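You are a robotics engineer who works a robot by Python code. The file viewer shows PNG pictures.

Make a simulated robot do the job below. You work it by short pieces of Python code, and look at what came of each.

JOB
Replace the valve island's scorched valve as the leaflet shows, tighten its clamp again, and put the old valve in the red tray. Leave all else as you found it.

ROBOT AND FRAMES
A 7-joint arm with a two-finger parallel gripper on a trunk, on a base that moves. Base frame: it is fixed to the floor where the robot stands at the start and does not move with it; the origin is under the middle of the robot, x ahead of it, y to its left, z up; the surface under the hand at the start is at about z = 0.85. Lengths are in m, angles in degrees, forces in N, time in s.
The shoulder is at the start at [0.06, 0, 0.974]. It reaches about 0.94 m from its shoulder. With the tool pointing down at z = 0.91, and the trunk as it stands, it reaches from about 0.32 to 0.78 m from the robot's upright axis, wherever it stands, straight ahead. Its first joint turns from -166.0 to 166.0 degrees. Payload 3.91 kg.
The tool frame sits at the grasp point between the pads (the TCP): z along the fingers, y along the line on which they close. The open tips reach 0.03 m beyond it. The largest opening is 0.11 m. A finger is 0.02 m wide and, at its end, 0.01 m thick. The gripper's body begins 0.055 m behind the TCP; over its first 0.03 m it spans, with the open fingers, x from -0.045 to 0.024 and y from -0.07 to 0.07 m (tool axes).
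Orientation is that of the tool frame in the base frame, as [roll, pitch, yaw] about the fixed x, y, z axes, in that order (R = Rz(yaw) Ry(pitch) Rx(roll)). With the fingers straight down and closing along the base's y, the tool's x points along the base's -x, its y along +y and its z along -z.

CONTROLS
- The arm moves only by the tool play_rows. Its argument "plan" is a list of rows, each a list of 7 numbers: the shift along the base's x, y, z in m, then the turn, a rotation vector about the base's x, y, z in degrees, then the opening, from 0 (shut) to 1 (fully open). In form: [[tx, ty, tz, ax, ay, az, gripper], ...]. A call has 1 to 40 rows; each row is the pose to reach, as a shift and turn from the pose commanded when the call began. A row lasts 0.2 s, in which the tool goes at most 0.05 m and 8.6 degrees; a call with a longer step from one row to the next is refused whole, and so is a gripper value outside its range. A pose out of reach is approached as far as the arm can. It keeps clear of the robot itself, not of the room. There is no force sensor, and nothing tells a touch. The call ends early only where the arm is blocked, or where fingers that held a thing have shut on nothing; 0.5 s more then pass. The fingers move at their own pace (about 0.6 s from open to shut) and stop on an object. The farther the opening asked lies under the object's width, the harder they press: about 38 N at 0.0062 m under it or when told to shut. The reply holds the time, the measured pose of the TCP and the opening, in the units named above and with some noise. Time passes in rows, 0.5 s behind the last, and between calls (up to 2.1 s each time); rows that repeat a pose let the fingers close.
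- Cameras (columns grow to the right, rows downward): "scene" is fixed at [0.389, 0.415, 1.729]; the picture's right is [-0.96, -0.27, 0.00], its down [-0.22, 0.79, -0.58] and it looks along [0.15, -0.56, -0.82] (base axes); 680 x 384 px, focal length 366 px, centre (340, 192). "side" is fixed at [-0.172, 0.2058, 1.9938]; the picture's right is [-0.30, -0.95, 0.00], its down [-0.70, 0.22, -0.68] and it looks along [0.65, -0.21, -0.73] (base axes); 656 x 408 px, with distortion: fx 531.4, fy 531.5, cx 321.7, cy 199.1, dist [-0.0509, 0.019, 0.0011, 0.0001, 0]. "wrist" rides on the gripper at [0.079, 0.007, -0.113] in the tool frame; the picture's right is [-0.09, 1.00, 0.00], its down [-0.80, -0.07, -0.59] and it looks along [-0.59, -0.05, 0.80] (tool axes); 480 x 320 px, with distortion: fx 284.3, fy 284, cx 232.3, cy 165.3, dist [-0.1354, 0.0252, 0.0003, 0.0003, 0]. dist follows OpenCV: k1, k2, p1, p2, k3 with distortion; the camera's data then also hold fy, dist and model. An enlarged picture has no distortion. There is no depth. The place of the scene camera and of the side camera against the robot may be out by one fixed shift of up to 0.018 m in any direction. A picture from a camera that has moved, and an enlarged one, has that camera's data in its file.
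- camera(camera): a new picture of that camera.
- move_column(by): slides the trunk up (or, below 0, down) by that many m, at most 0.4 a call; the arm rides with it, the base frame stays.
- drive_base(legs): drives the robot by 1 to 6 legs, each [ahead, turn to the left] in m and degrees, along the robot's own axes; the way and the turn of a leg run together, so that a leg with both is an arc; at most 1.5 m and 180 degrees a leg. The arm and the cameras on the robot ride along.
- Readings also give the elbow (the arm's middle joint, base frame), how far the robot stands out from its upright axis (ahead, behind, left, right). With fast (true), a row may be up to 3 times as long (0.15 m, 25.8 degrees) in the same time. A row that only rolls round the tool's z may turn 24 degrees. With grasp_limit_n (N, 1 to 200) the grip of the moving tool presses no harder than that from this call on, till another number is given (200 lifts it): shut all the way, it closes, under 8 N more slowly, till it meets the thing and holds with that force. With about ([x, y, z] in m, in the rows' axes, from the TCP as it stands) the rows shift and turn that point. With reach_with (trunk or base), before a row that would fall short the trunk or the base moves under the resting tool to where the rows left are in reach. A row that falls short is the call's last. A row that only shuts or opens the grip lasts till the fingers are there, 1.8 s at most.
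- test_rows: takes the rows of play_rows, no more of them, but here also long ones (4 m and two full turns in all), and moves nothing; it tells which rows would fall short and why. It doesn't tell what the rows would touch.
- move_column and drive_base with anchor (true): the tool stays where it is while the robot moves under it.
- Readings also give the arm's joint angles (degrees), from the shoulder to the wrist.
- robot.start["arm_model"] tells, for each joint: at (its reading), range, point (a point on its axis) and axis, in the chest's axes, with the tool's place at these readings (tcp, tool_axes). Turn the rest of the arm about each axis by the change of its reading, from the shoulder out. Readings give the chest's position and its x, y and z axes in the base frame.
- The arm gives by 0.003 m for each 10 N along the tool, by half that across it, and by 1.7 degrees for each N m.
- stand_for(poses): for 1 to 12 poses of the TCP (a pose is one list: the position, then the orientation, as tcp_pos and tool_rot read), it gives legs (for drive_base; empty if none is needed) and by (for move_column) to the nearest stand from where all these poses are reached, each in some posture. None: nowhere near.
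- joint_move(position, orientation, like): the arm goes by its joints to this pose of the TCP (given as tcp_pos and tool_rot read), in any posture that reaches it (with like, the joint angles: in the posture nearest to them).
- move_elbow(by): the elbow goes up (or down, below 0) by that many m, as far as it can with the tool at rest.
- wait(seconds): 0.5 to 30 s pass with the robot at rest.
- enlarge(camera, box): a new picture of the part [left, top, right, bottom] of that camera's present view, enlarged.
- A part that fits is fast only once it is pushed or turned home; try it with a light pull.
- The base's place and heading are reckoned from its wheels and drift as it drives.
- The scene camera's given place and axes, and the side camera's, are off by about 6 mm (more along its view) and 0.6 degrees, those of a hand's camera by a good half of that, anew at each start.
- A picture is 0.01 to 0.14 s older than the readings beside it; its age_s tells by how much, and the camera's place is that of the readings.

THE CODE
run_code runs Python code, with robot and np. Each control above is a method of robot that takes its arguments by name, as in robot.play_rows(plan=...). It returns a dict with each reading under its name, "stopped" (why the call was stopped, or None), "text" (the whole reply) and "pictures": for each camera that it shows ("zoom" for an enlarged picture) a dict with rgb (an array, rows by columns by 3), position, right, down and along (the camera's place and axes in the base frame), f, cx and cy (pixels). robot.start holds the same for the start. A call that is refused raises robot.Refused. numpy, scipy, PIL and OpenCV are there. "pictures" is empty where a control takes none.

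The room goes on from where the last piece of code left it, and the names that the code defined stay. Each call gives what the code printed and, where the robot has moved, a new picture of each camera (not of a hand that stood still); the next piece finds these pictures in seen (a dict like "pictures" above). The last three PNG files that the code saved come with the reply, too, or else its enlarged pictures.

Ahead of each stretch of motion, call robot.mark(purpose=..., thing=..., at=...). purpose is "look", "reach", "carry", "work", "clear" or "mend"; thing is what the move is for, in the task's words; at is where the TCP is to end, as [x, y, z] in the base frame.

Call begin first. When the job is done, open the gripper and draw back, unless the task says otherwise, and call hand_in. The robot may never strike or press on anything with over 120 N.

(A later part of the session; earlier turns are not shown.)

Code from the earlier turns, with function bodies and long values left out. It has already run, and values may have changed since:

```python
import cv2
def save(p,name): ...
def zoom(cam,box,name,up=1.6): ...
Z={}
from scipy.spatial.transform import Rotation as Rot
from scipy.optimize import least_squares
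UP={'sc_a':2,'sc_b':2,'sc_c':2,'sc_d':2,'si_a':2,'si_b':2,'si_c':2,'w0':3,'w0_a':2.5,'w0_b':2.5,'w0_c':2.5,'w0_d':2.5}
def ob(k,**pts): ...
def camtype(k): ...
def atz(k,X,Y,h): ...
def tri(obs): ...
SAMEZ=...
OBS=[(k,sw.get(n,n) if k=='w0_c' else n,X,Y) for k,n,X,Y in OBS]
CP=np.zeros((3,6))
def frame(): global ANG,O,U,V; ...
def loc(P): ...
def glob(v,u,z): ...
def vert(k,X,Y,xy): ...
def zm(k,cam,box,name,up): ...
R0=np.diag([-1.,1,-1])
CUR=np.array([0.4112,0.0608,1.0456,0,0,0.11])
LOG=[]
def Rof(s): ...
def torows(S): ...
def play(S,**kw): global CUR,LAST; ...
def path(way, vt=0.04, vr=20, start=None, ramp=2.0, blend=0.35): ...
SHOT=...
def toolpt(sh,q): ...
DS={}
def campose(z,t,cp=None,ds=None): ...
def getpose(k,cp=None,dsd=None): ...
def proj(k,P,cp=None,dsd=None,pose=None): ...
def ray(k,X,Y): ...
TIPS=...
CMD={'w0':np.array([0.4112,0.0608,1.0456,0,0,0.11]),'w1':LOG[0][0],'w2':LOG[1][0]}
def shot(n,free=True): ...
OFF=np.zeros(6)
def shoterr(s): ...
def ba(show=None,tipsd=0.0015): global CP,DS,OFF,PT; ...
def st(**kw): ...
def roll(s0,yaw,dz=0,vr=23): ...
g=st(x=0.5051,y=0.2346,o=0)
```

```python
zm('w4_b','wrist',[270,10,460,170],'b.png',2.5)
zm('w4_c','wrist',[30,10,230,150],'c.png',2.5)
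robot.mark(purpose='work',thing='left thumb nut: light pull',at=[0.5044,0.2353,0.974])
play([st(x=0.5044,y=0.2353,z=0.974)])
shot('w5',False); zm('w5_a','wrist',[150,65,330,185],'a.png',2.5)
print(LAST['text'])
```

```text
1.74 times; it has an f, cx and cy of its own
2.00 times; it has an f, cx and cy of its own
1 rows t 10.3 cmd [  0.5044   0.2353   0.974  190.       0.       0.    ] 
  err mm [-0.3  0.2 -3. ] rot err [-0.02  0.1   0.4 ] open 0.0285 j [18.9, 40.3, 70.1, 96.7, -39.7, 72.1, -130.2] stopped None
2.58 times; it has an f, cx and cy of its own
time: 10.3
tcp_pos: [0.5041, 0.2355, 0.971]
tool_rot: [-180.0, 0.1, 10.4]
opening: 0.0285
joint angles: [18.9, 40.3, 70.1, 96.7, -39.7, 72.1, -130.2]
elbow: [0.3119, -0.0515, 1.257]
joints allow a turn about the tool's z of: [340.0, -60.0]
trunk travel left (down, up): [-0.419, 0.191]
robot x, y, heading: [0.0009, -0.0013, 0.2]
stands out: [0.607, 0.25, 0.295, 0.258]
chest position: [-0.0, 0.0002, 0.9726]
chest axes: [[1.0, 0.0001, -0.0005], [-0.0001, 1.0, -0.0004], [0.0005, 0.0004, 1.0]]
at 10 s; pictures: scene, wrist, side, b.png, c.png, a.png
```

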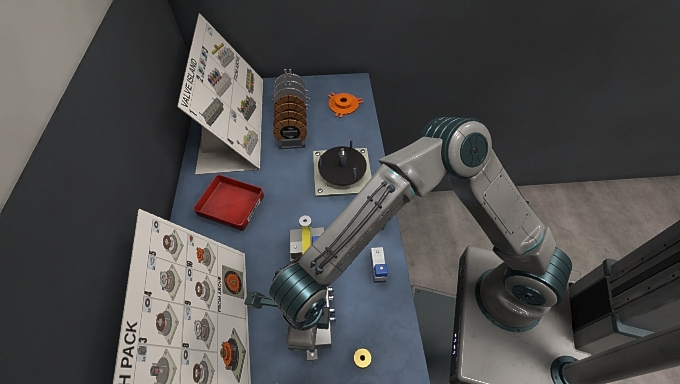

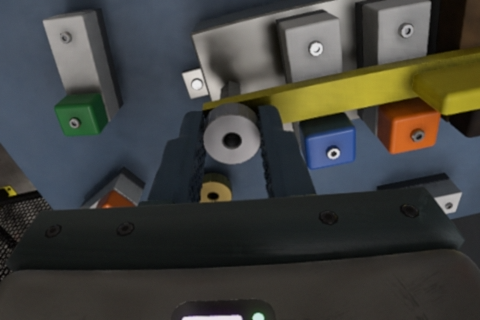

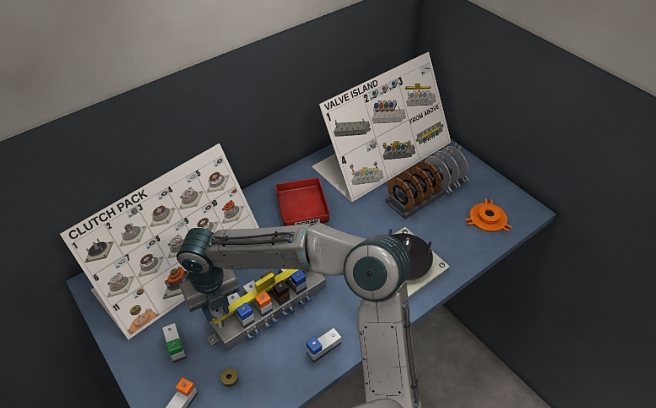

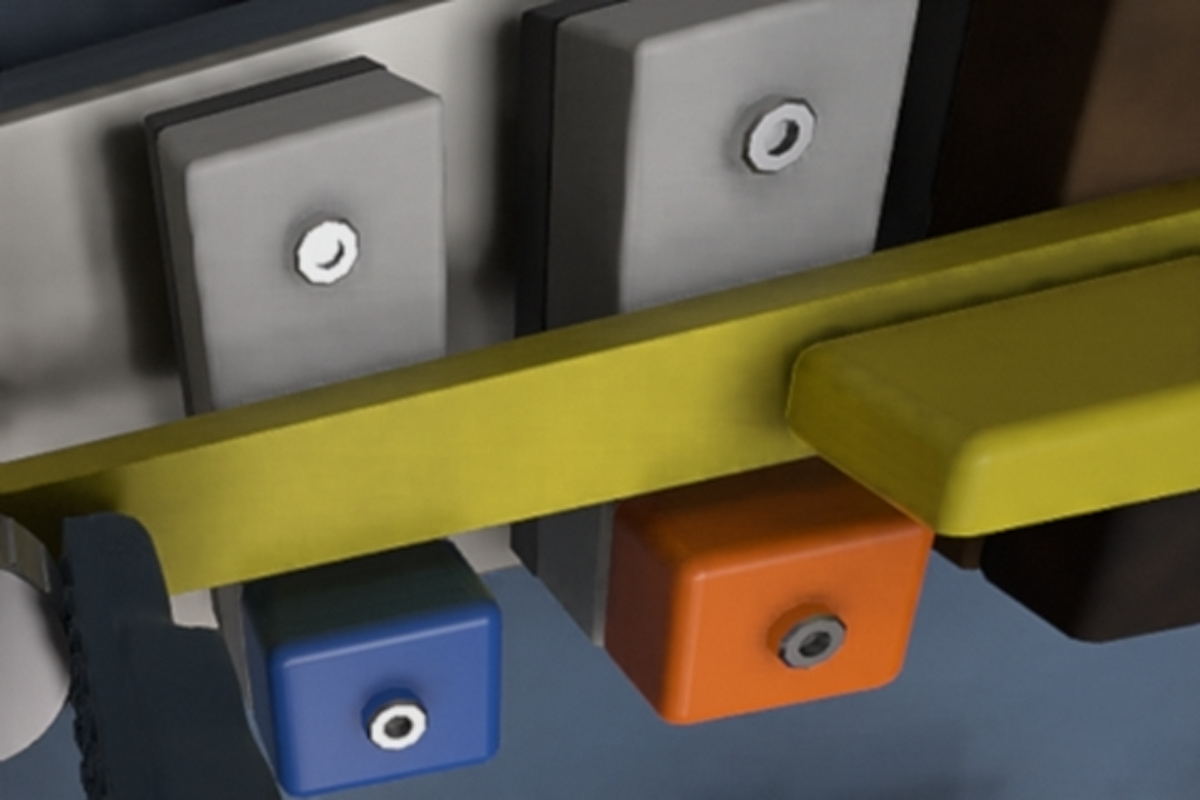

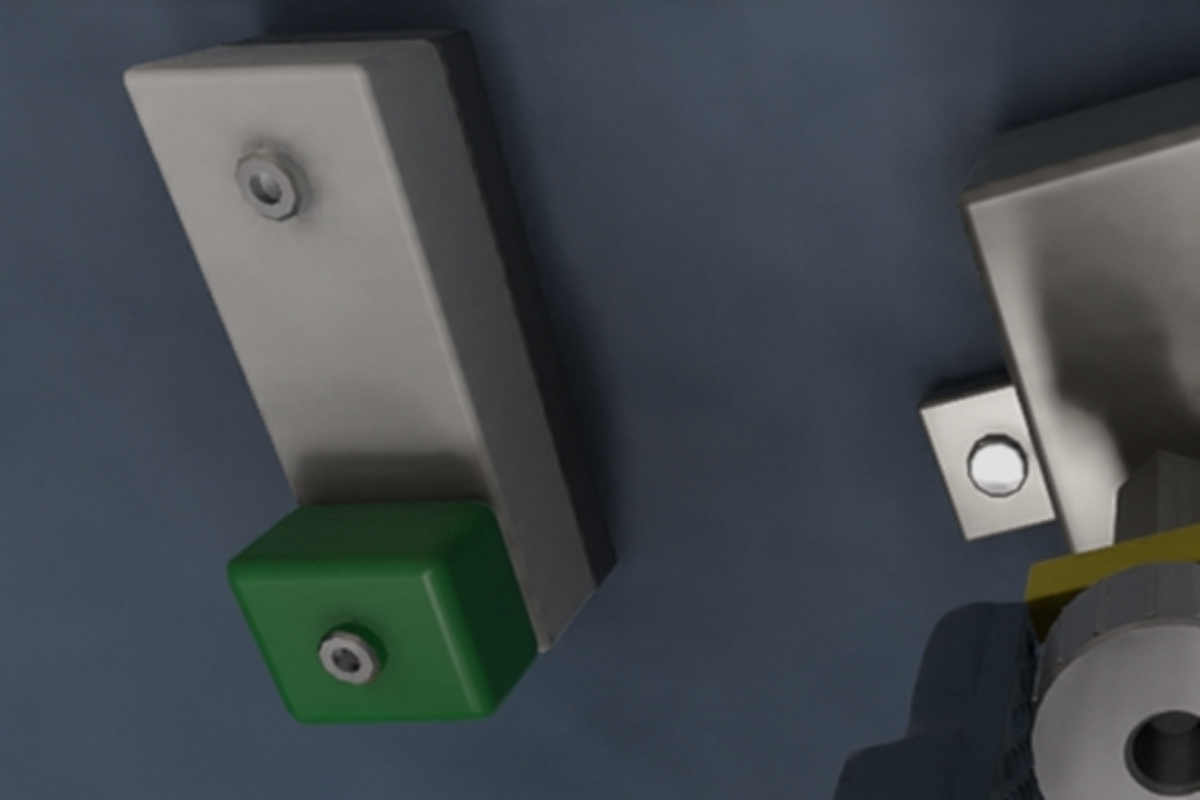

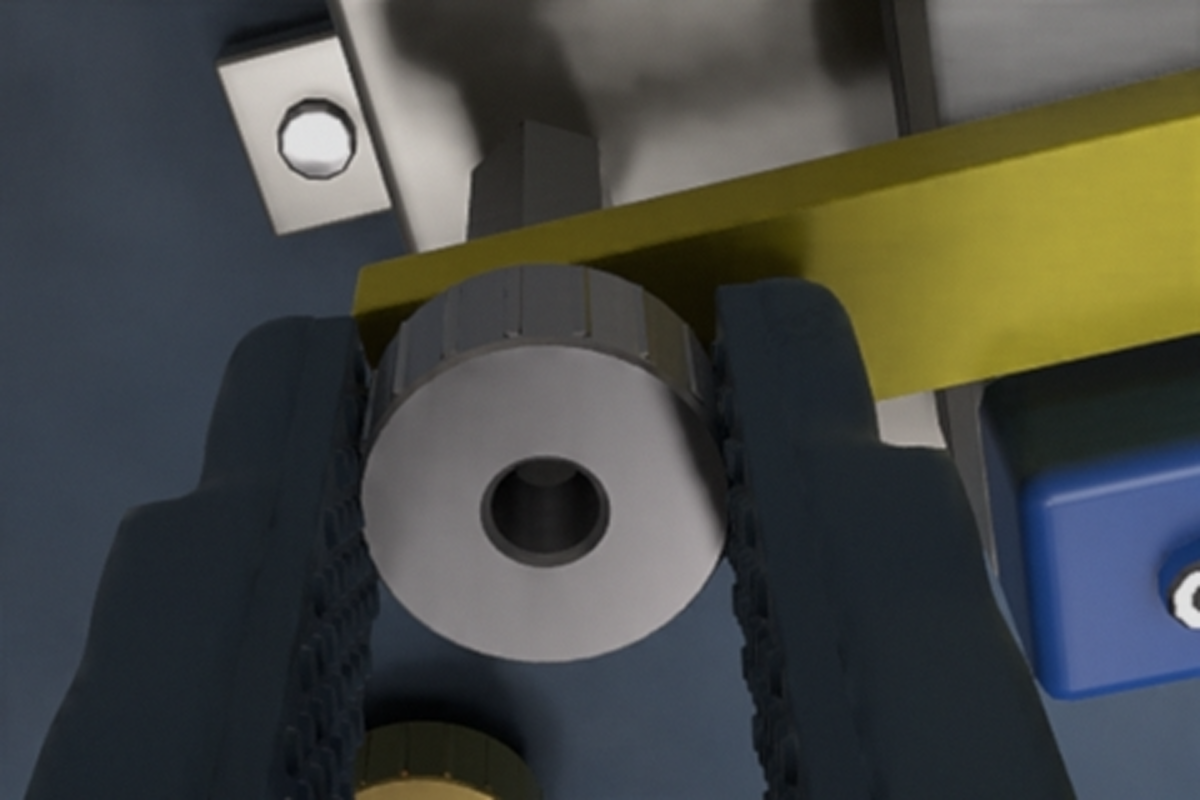

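```python
ob('w4_b',r1=(327,252),r2=(781,135),c1=(397,725),c2=(813,641))
ob('w4_c',gr=(266,186),gc=(346,658),tab=(997,465),gt1=(125,73),gt2=(365,65),gb2=(617,563),cornAr=(963,198))
robot.mark(purpose='work',thing='left thumb nut: unscrew',at=[0.5044,0.2353,0.9755])
s=st(z=0.9705,o=0.043)
S=np.vstack([[s,s],roll(s,-125)])
g=S[-1].copy();g[5]=0
play(np.vstack([S,[g,g]]))
zm('w6_a','wrist',[150,65,330,185],'a.png',2.5)
play(roll(CUR,200,0.005))
shot('w7',False);zm('w7_a','wrist',[150,65,330,185],'b.png',2.5)
```

```text
20 rows t 15.0 cmd [   0.5044    0.2353    0.9705 -125.        0.        0.    ] 
  err mm [ 0.6 -0.2 -0.2] rot err [ 0.08 -0.06 -0.1 ] open 0.0285 j [-26.5, 22.1, 1.8, 96.8, -0.8, 61.0, 153.6] stopped None
2.58 times; it has an f, cx and cy of its own
16 rows t 18.6 cmd [  0.5044   0.2353   0.9755 200.       0.       0.    ] 
  err mm [ 0.7  0.3 -4. ] rot err [-0.09 -0.03  0.1 ] open 0.0285 j [19.6, 41.0, 71.7, 96.8, -40.9, 72.9, -139.1] stopped None
2.58 times; it has an f, cx and cy of its own
at 19 s; pictures: scene, wrist, side, a.png, b.png
```

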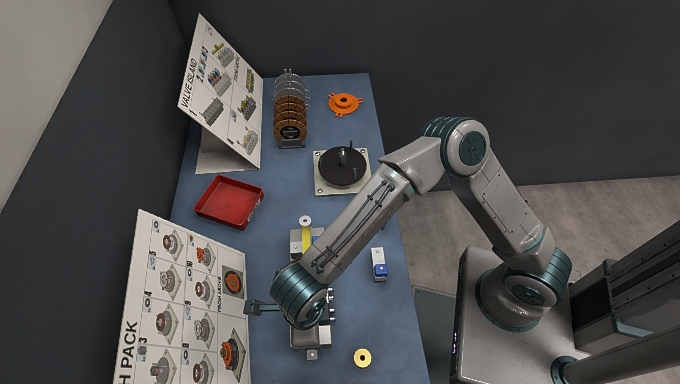

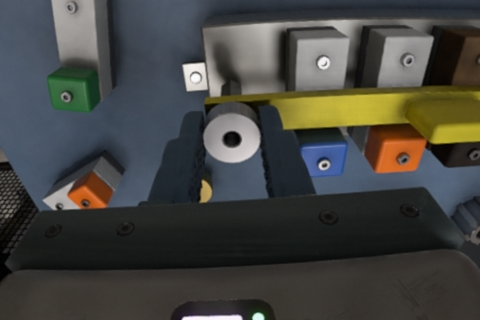

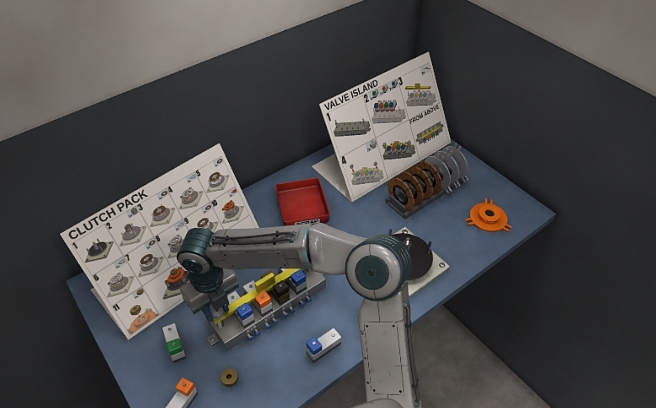

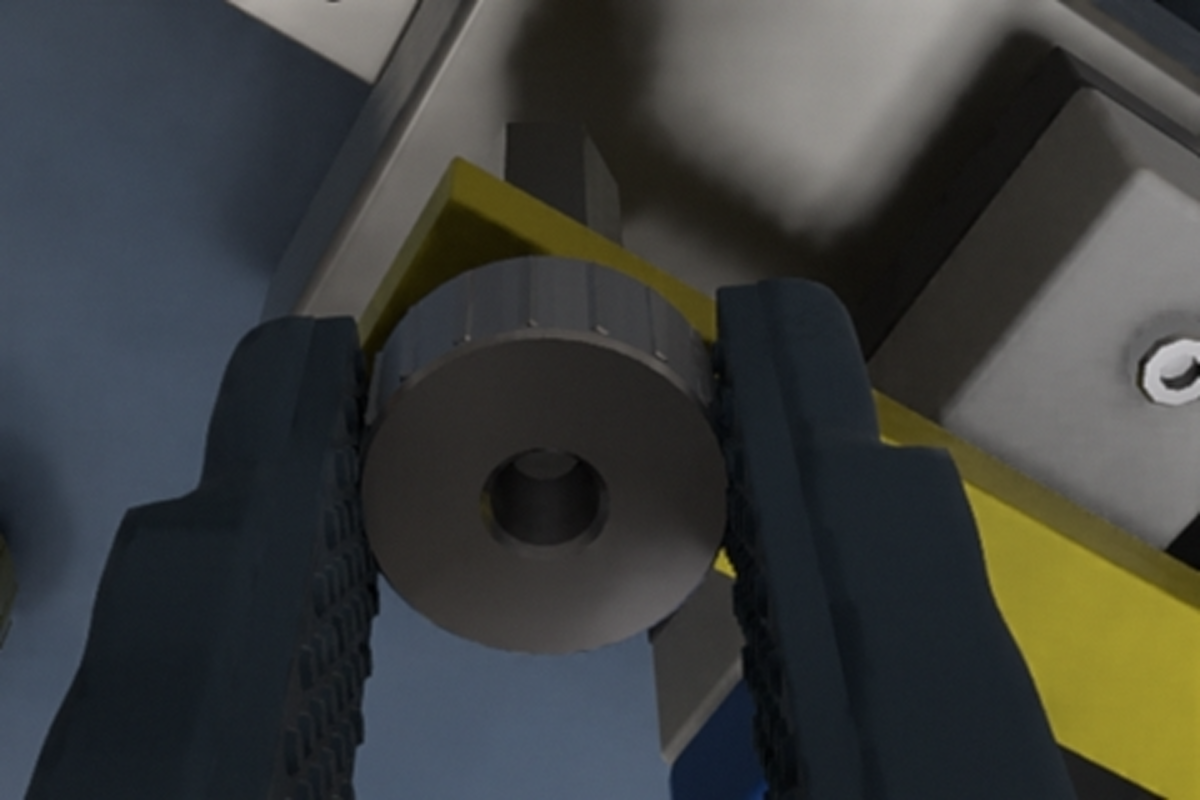

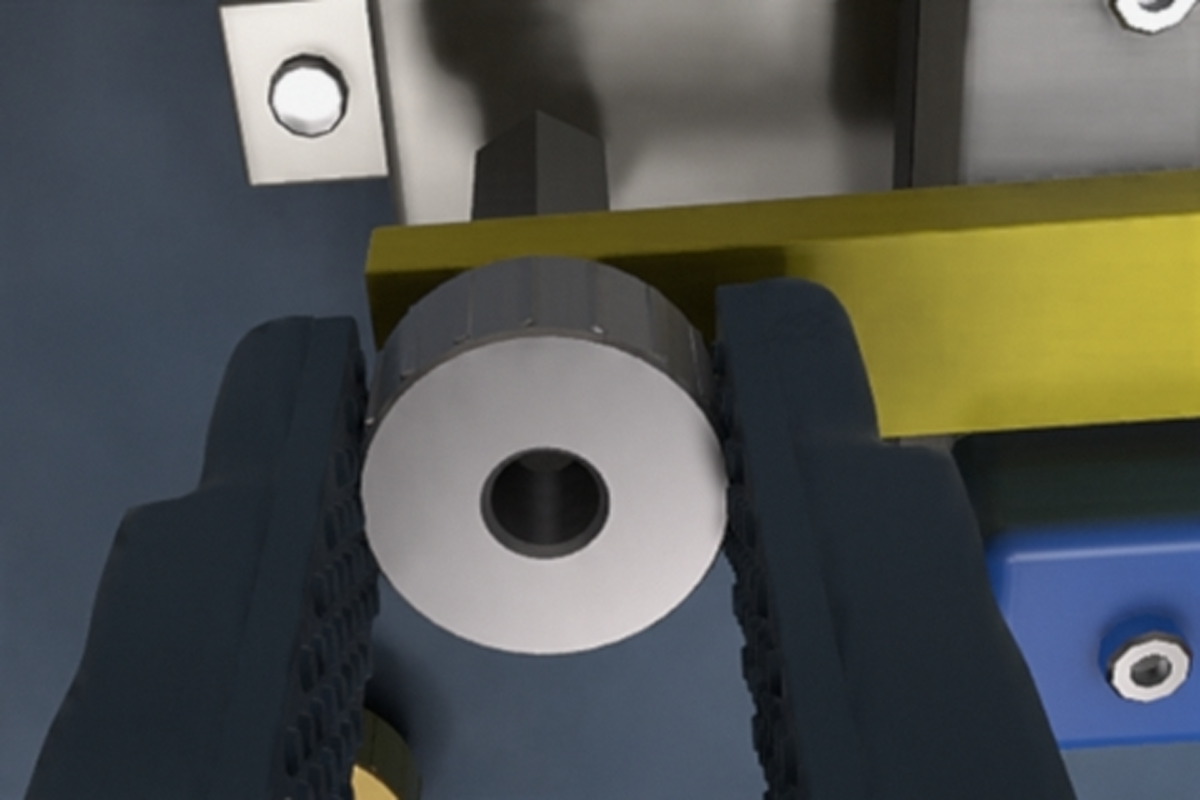

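```python
def regrip(xy,z,yaw,o=0.043):
    s=st(x=xy[0],y=xy[1],z=z,o=o)
    S=np.vstack([[s],roll(s,yaw)])
    g=S[-1].copy();g[5]=0
    return play(np.vstack([S,[g]]))
AXY=(0.5047,0.2353)
turnsA=650
for i in range(2):
    z=0.9685+0.0015*turnsA/360
    robot.mark(purpose='work',thing='left thumb nut: unscrew',at=[*AXY,z+0.0045])
    r=regrip(AXY,z,-125)
    if r['stopped'] or not 0.027<r['opening']<0.031: break
    z0=r['tcp_pos'][2]
    r=play(roll(CUR,200,0.0045)); turnsA+=325
    print('rise',r['tcp_pos'][2]-z0,turnsA)
    zm('w8_a','wrist',[150,65,330,185],'ab'[i]+'.png',2.5)
    if r['stopped'] or r['tcp_pos'][2]-z0>0.003: break
```

```text
18 rows t 23.3 cmd [   0.5047    0.2353    0.9712 -125.        0.        0.    ] 
  err mm [ 0.8     0.8    -0.3083] rot err [ 0.2   0.11 -0.1 ] open 0.029 j [-25.6, 22.2, 2.8, 96.7, -0.9, 61.1, 153.8] stopped None
16 rows t 26.9 cmd [  0.5047   0.2353   0.9757 200.       0.       0.    ] 
  err mm [ 0.1    -0.6    -4.3083] rot err [-0.1   0.28  0.3 ] open 0.029 j [19.2, 40.9, 71.1, 96.5, -40.3, 73.0, -139.8] stopped None
rise 0.000500000000000056 975
2.58 times; it has an f, cx and cy of its own
18 rows t 31.3 cmd [   0.5047    0.2353    0.9726 -125.        0.        0.    ] 
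  err mm [0.8    0.7    1.3375] rot err [-0.16  0.11 -0.1 ] open 0.029 j [-27.5, 22.2, 0.5, 96.1, -0.3, 62.0, 153.2] stopped None
16 rows t 34.9 cmd [  0.5047   0.2353   0.9771 200.       0.       0.    ] 
  err mm [ 0.2    -0.1    -1.5625] rot err [-0.13  0.06  0.1 ] open 0.029 j [19.1, 40.2, 70.7, 96.4, -39.7, 72.8, -140.0] stopped None
rise 0.0016000000000000458 1300
2.58 times; it has an f, cx and cy of its own
at 35 s; pictures: scene, wrist, side, a.png, b.png
```

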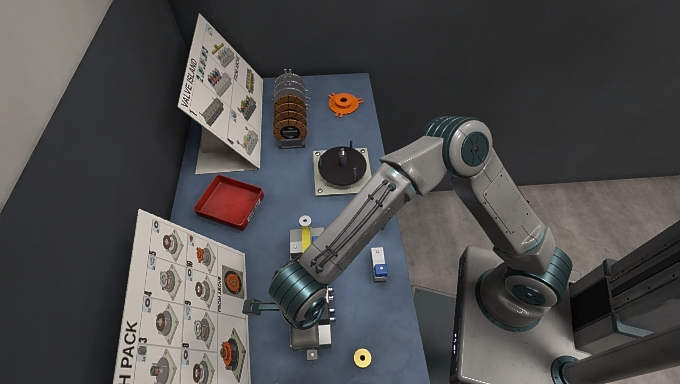

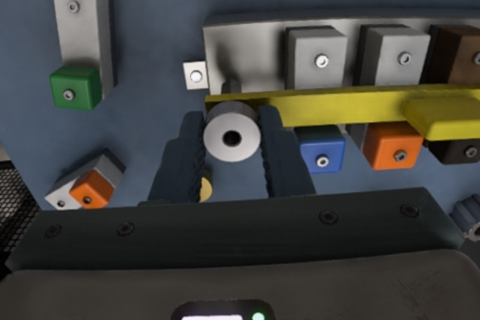

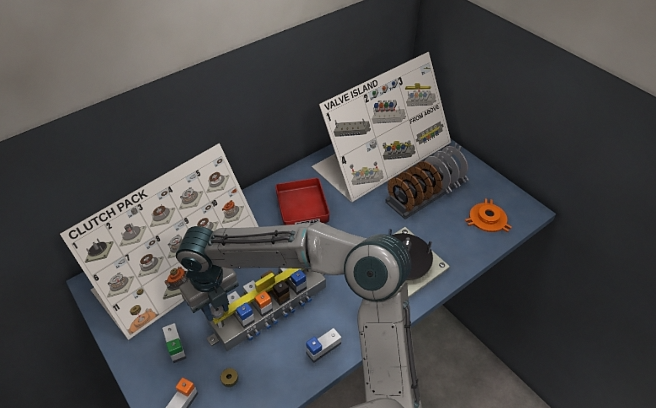

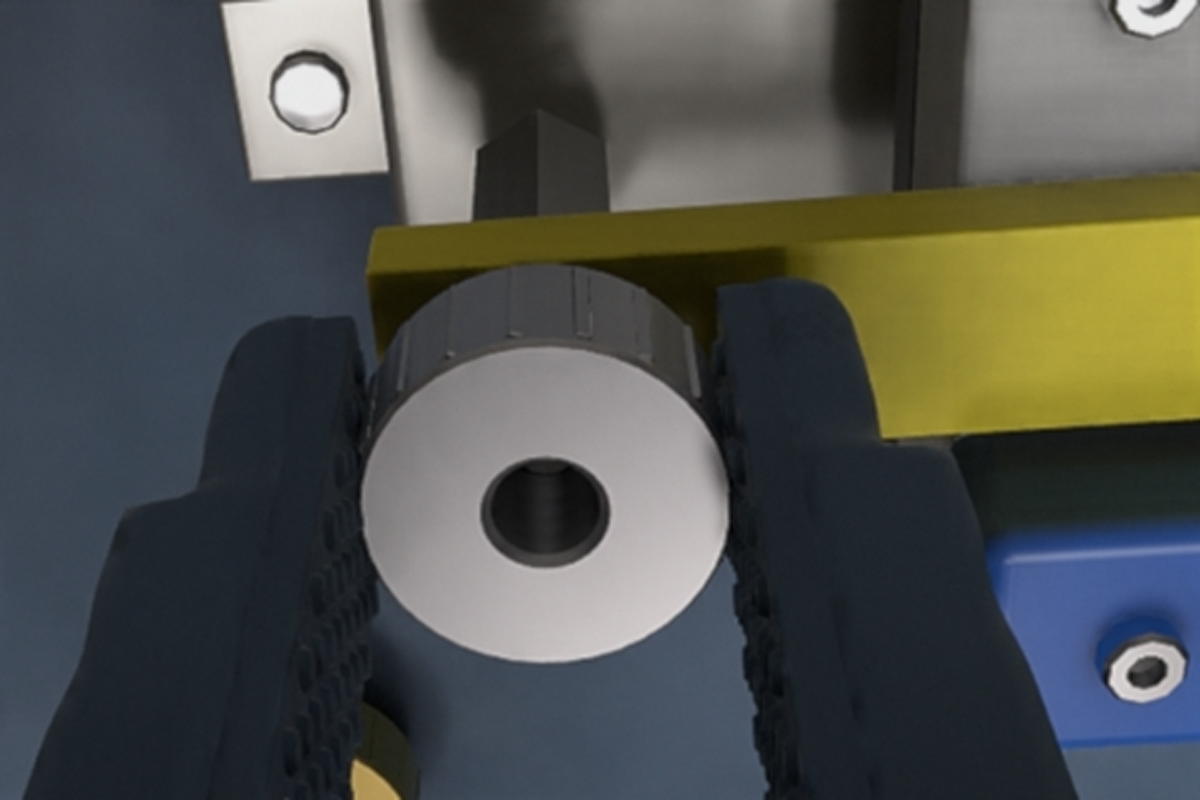

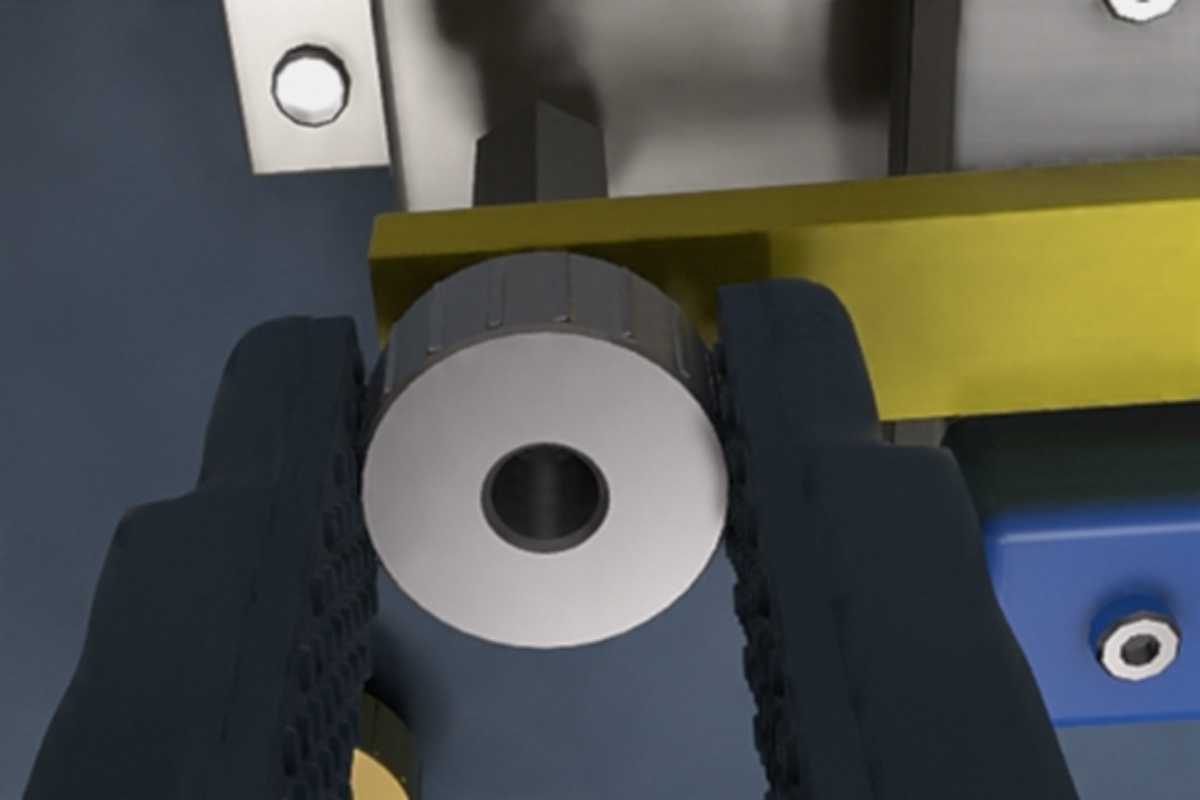

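```python
zm('si_n','side',[195,280,295,348],'a.png',2)
zm('w8_z','wrist',[192,105,272,165],'b.png',2)
print(LAST['text'])
```

```text
5.99 times; it has an f, cx and cy of its own
5.28 times; it has an f, cx and cy of its own
time: 34.9
tcp_pos: [0.5049, 0.2352, 0.9755]
tool_rot: [179.9, 0.1, 20.1]
opening: 0.029
joint angles: [19.1, 40.2, 70.7, 96.4, -39.7, 72.8, -140.0]
elbow: [0.312, -0.0497, 1.2535]
joints allow a turn about the tool's z of: [350.0, -50.0]
trunk travel left (down, up): [-0.419, 0.191]
robot x, y, heading: [0.0009, -0.0013, 0.2]
stands out: [0.606, 0.25, 0.297, 0.258]
chest position: [0.0, 0.0007, 0.9746]
chest axes: [[1.0, 0.0001, -0.0004], [-0.0001, 1.0, -0.0003], [0.0004, 0.0003, 1.0]]
at 35 s; pictures: a.png, b.png
```

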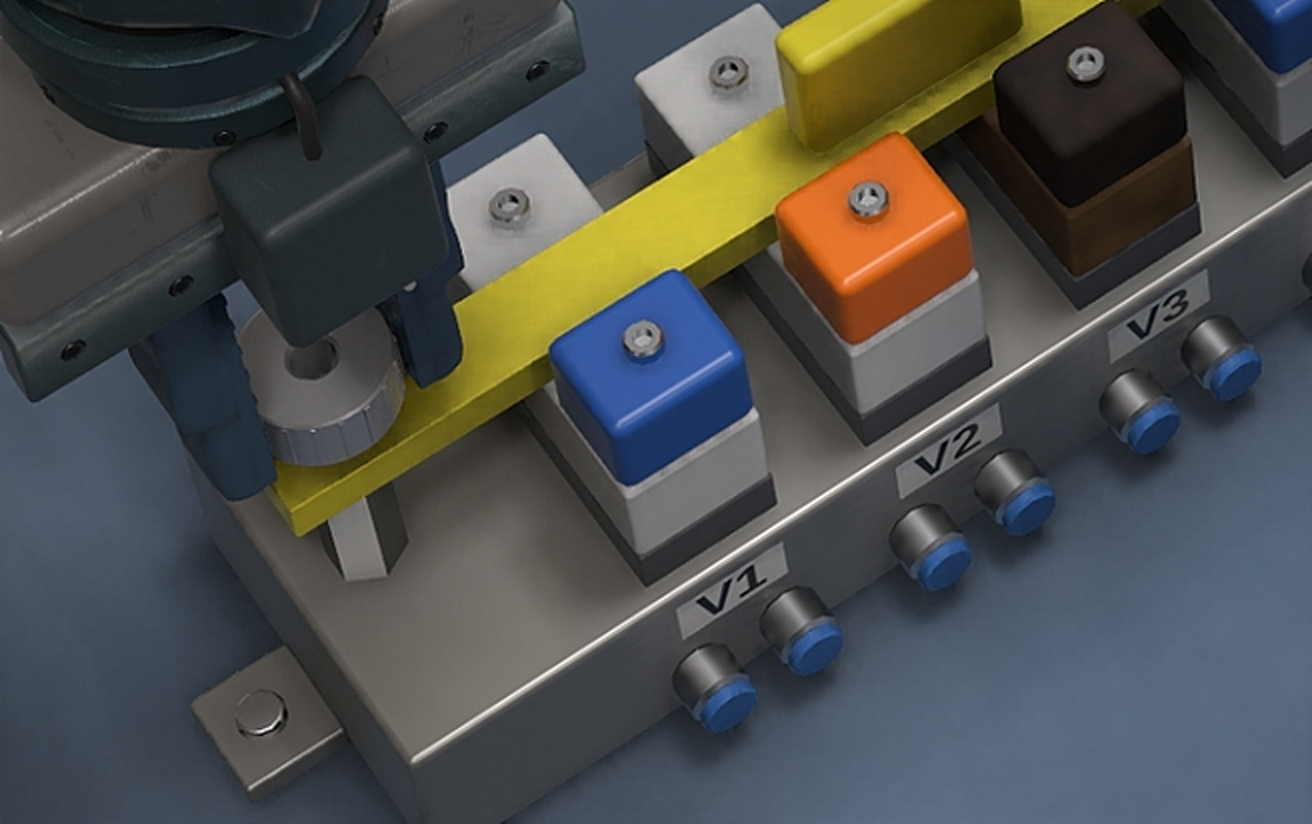

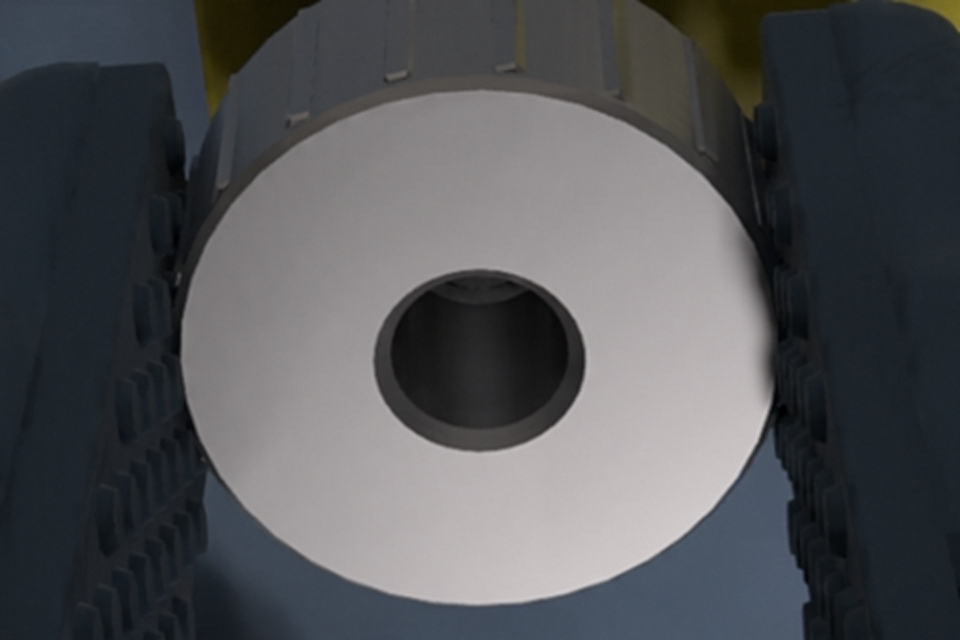

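```python
def nutrise(k,kref,top,dzs=np.arange(-0.016,0.016,0.0001)):
    # match the nut's front face between two fixed-camera zooms along the vertical
    c=Z[k]['position']-top;a0=np.arctan2(c[1],c[0])
    pts=np.array([[top+[r*np.cos(a),r*np.sin(a),h] for a in a0+np.linspace(-0.35,0.6,25)] for r,h in [(r,0) for r in np.linspace(0.009,0.015,16)]+[(0.015,h) for h in np.linspace(0,-0.0155,32)]])
    def samp(kk,P):
        uv=(proj(kk,P)/UP[kk]-0.5).astype(np.float32)
        return cv2.remap(Z[kk]['rgb'].astype(np.float32),uv[...,0],uv[...,1],cv2.INTER_LINEAR).mean(1)
    ref=np.diff(samp(kref,pts),axis=0)
    sc=[(lambda g:(g*ref).sum()/np.sqrt((g*g).sum()*(ref*ref).sum()))(np.diff(samp(k,pts+[0,0,d]),axis=0)) for d in dzs]
    return dzs[int(np.argmax(sc))],max(sc)
h,q=nutrise('si_n','si_a',PT['nutA']);print(h,q)
z=0.9685+h
robot.mark(purpose='work',thing='left thumb nut: unscrew',at=[*AXY,z+0.005])
r=regrip(AXY,z,-135)
r=play(roll(CUR,200,0.005)); turnsA+=335
zm('si_n','side',[195,280,295,348],'a.png',2)
print(nutrise('si_n','si_a',PT['nutA']),turnsA)
zm('w8_a','wrist',[150,65,330,185],'b.png',2.5)
```

```text
0.0033999999999998823 0.54425716
19 rows t 39.8 cmd [   0.5047    0.2353    0.9719 -135.        0.        0.    ] 
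  err mm [-0.3  0.9  0.5] rot err [ 0.07  0.21 -0.1 ] open 0.0285 j [-29.1, 22.2, -1.7, 96.3, 0.9, 61.7, 162.2] stopped None
17 rows t 43.6 cmd [  0.5047   0.2353   0.9769 200.       0.       0.    ] 
  err mm [-0.5  0.2 -1.2] rot err [-0.19 -0.07  0.1 ] open 0.0285 j [18.7, 39.8, 70.1, 96.2, -39.3, 72.7, -140.3] stopped None
5.99 times; it has an f, cx and cy of its own
(np.float64(0.006199999999999865), np.float32(0.49803206)) 1635
2.58 times; it has an f, cx and cy of its own
at 44 s; pictures: scene, wrist, side, a.png, b.png
```

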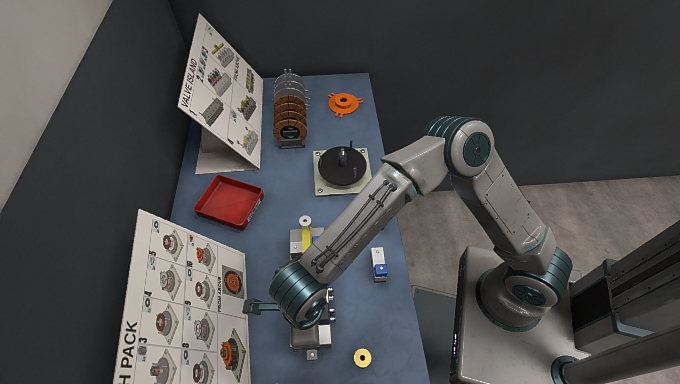

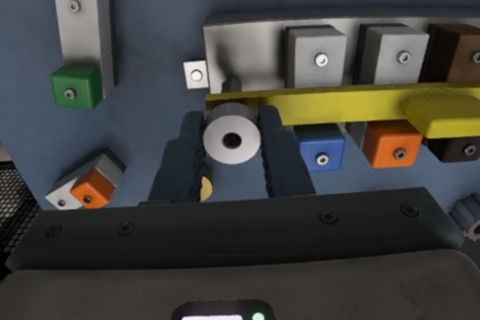

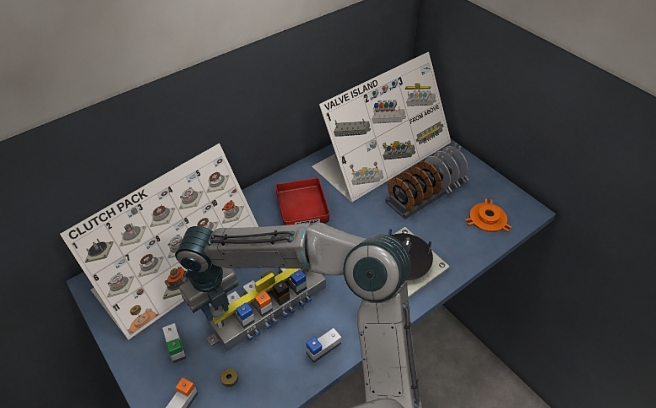

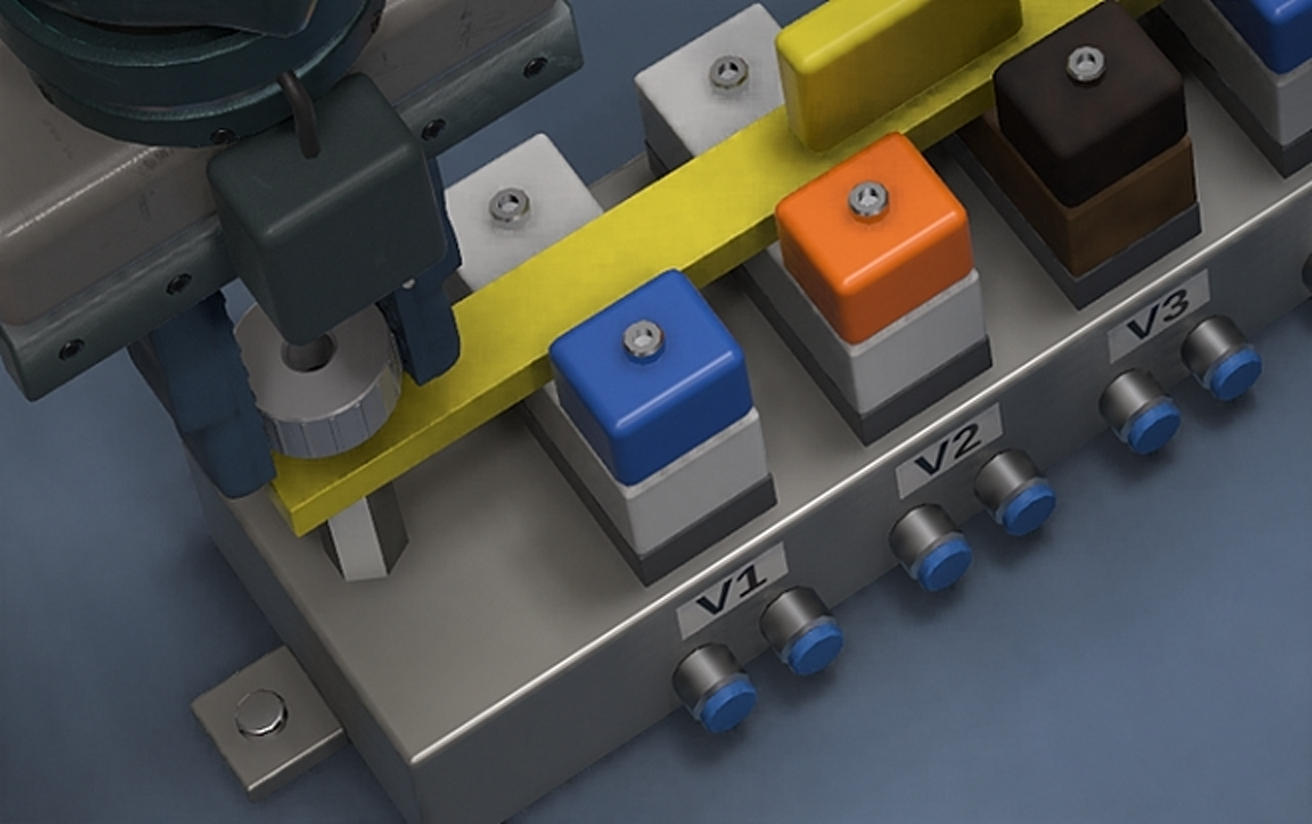

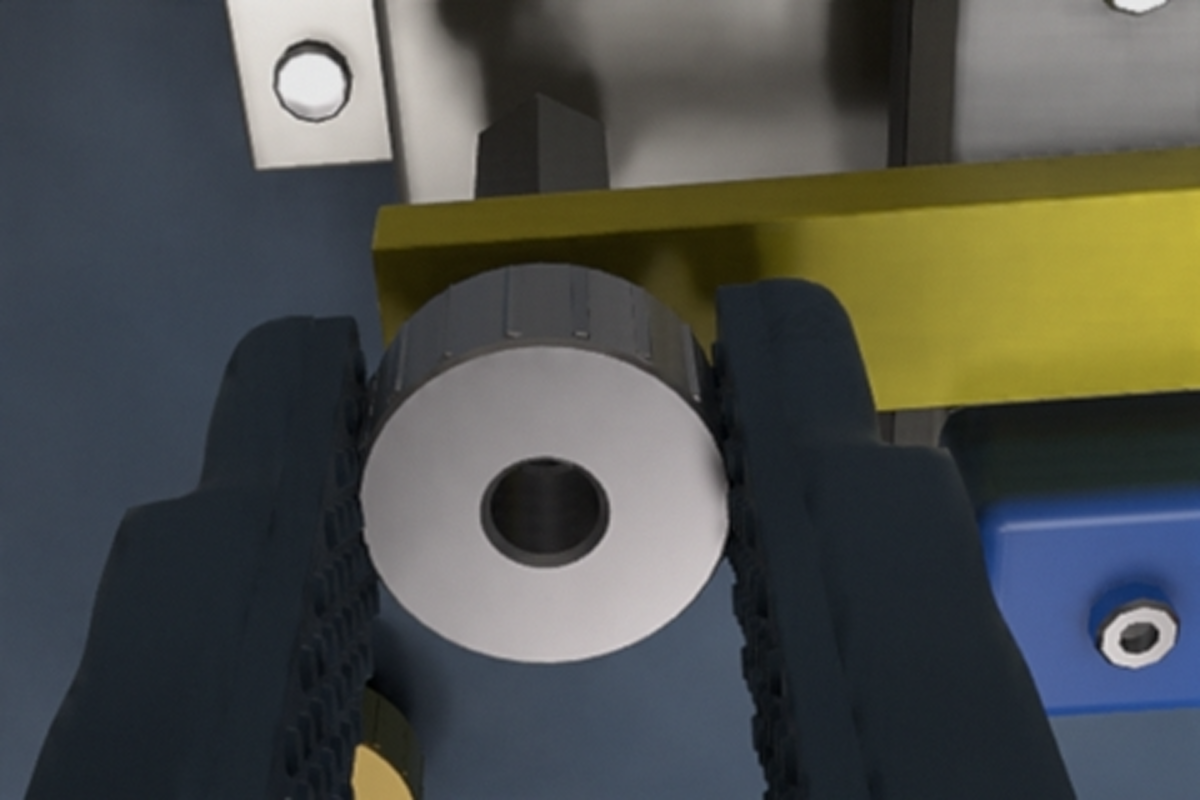

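```python
ob('si_a',c3=(1086,63))
ba(['nutA','nutB','gb1','gc','gr','c3','r3'])
Z['sc1']=seen['scene'];UP['sc1']=1
print('hub',loc(atz('sc1',378,216,0.885)))
PA=glob(-0.13,0.10,0.8848)
robot.mark(purpose='carry',thing='left thumb nut',at=[float(a) for a in PA])
r=play(path([[*AXY,1.003,200,0,0,0.008]]))
shot('w9'); zm('w9_a','wrist',[150,45,330,165],'a.png',2.5)
zm('si_n','side',[195,280,295,348],'b.png',2)
if not r['stopped'] and abs(r['tcp_pos'][2]-1.003)<0.003 and r['opening']>0.027:
    m=glob(-0.10,0.11,1.0)
    play(path([[*m,150,0,0],[*PA[:2],0.92,110,0,0],[*PA[:2],0.893,110,0,0,0.02],[*PA,110,0,0,0.005]]))
    shot('w10',False); zm('w10_a','wrist',[150,65,330,185],'c.png',2.5)
```

```text
cost 38.31882833601265 251
[[-0.16  0.39  0.41  4.49 -6.2  -5.11]
 [ 0.09  0.04  0.22 14.23 -5.88 -4.85]
 [ 0.04  0.28 -0.04 -0.61  1.58  3.13]]
OFF [-0.0802  0.0506  0.0909] [-0.2317  0.0663 -0.1426]
w0 [-0.02  0.11 -0.03] [ 0.12 -0.25 -0.28] vs cmd [-0.02  0.01  0.07 -0.28  0.15  0.12]
w1 [-0.08  0.04  0.03] [-0.49 -0.4   0.6 ] vs cmd [-0.3   0.1   0.03 -0.45 -0.46 -0.4 ]
w2 [ 0.17 -0.06  0.03] [ 0.07  0.82 -0.79] vs cmd [ 0.03  0.08  0.23 -0.03  0.52 -0.19]
w4 [ 0.03 -0.12 -0.09] [ 0.41 -0.19  0.61] vs cmd 
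c3 [0.5304 0.0806 0.9477] [0.0004 0.0004 0.0011] [-0.0271 -0.0251  0.9477]
gb1 [0.4655 0.3569 0.8489] [0.0008 0.0008 0.0012] [0.0037 0.257  0.8489]
gc [0.4799 0.3441 0.9076] [0.0007 0.0007 0.0011] [0.013  0.2402 0.9076]
gr [0.5336 0.3506 0.8855] [0.0007 0.0008 0.0012] [0.0659 0.2284 0.8855]
nutA [0.5048 0.2343 0.9547] [0.0004 0.0004 0.0011] [-0.      0.1284  0.9547]
nutB [ 0.5902 -0.0078  0.9548] [0.0007 0.0007 0.0011] [-0.     -0.1284  0.9548]
r3 [0.5816 0.0987 0.9261] [0.0005 0.0005 0.0011] [ 0.0273 -0.0251  0.9261]
ANG 19.43825108628547
hub [-0.1906 -0.1689  0.885 ]
6 rows t 45.1 cmd [  0.5047   0.2353   1.003  200.       0.       0.    ] 
  err mm [-0.3  1.7 -0.1] rot err [-0.13  0.06 -0.1 ] open 0.0285 j [19.3, 38.2, 71.5, 93.7, -37.4, 75.8, -141.6] stopped None
2.55 times; it has an f, cx and cy of its own
5.99 times; it has an f, cx and cy of its own
16 rows t 48.4 cmd [  0.3916   0.1643   0.8848 110.       0.       0.    ] 
  err mm [ 1.3624  0.9168 -0.5   ] rot err [0.06 0.13 0.1 ] open 0.0285 j [21.1, 19.9, 54.3, 128.1, -24.1, 42.6, -60.4] stopped None
2.58 times; it has an f, cx and cy of its own
at 48 s; pictures: scene, wrist, side, a.png, b.png, c.png
```

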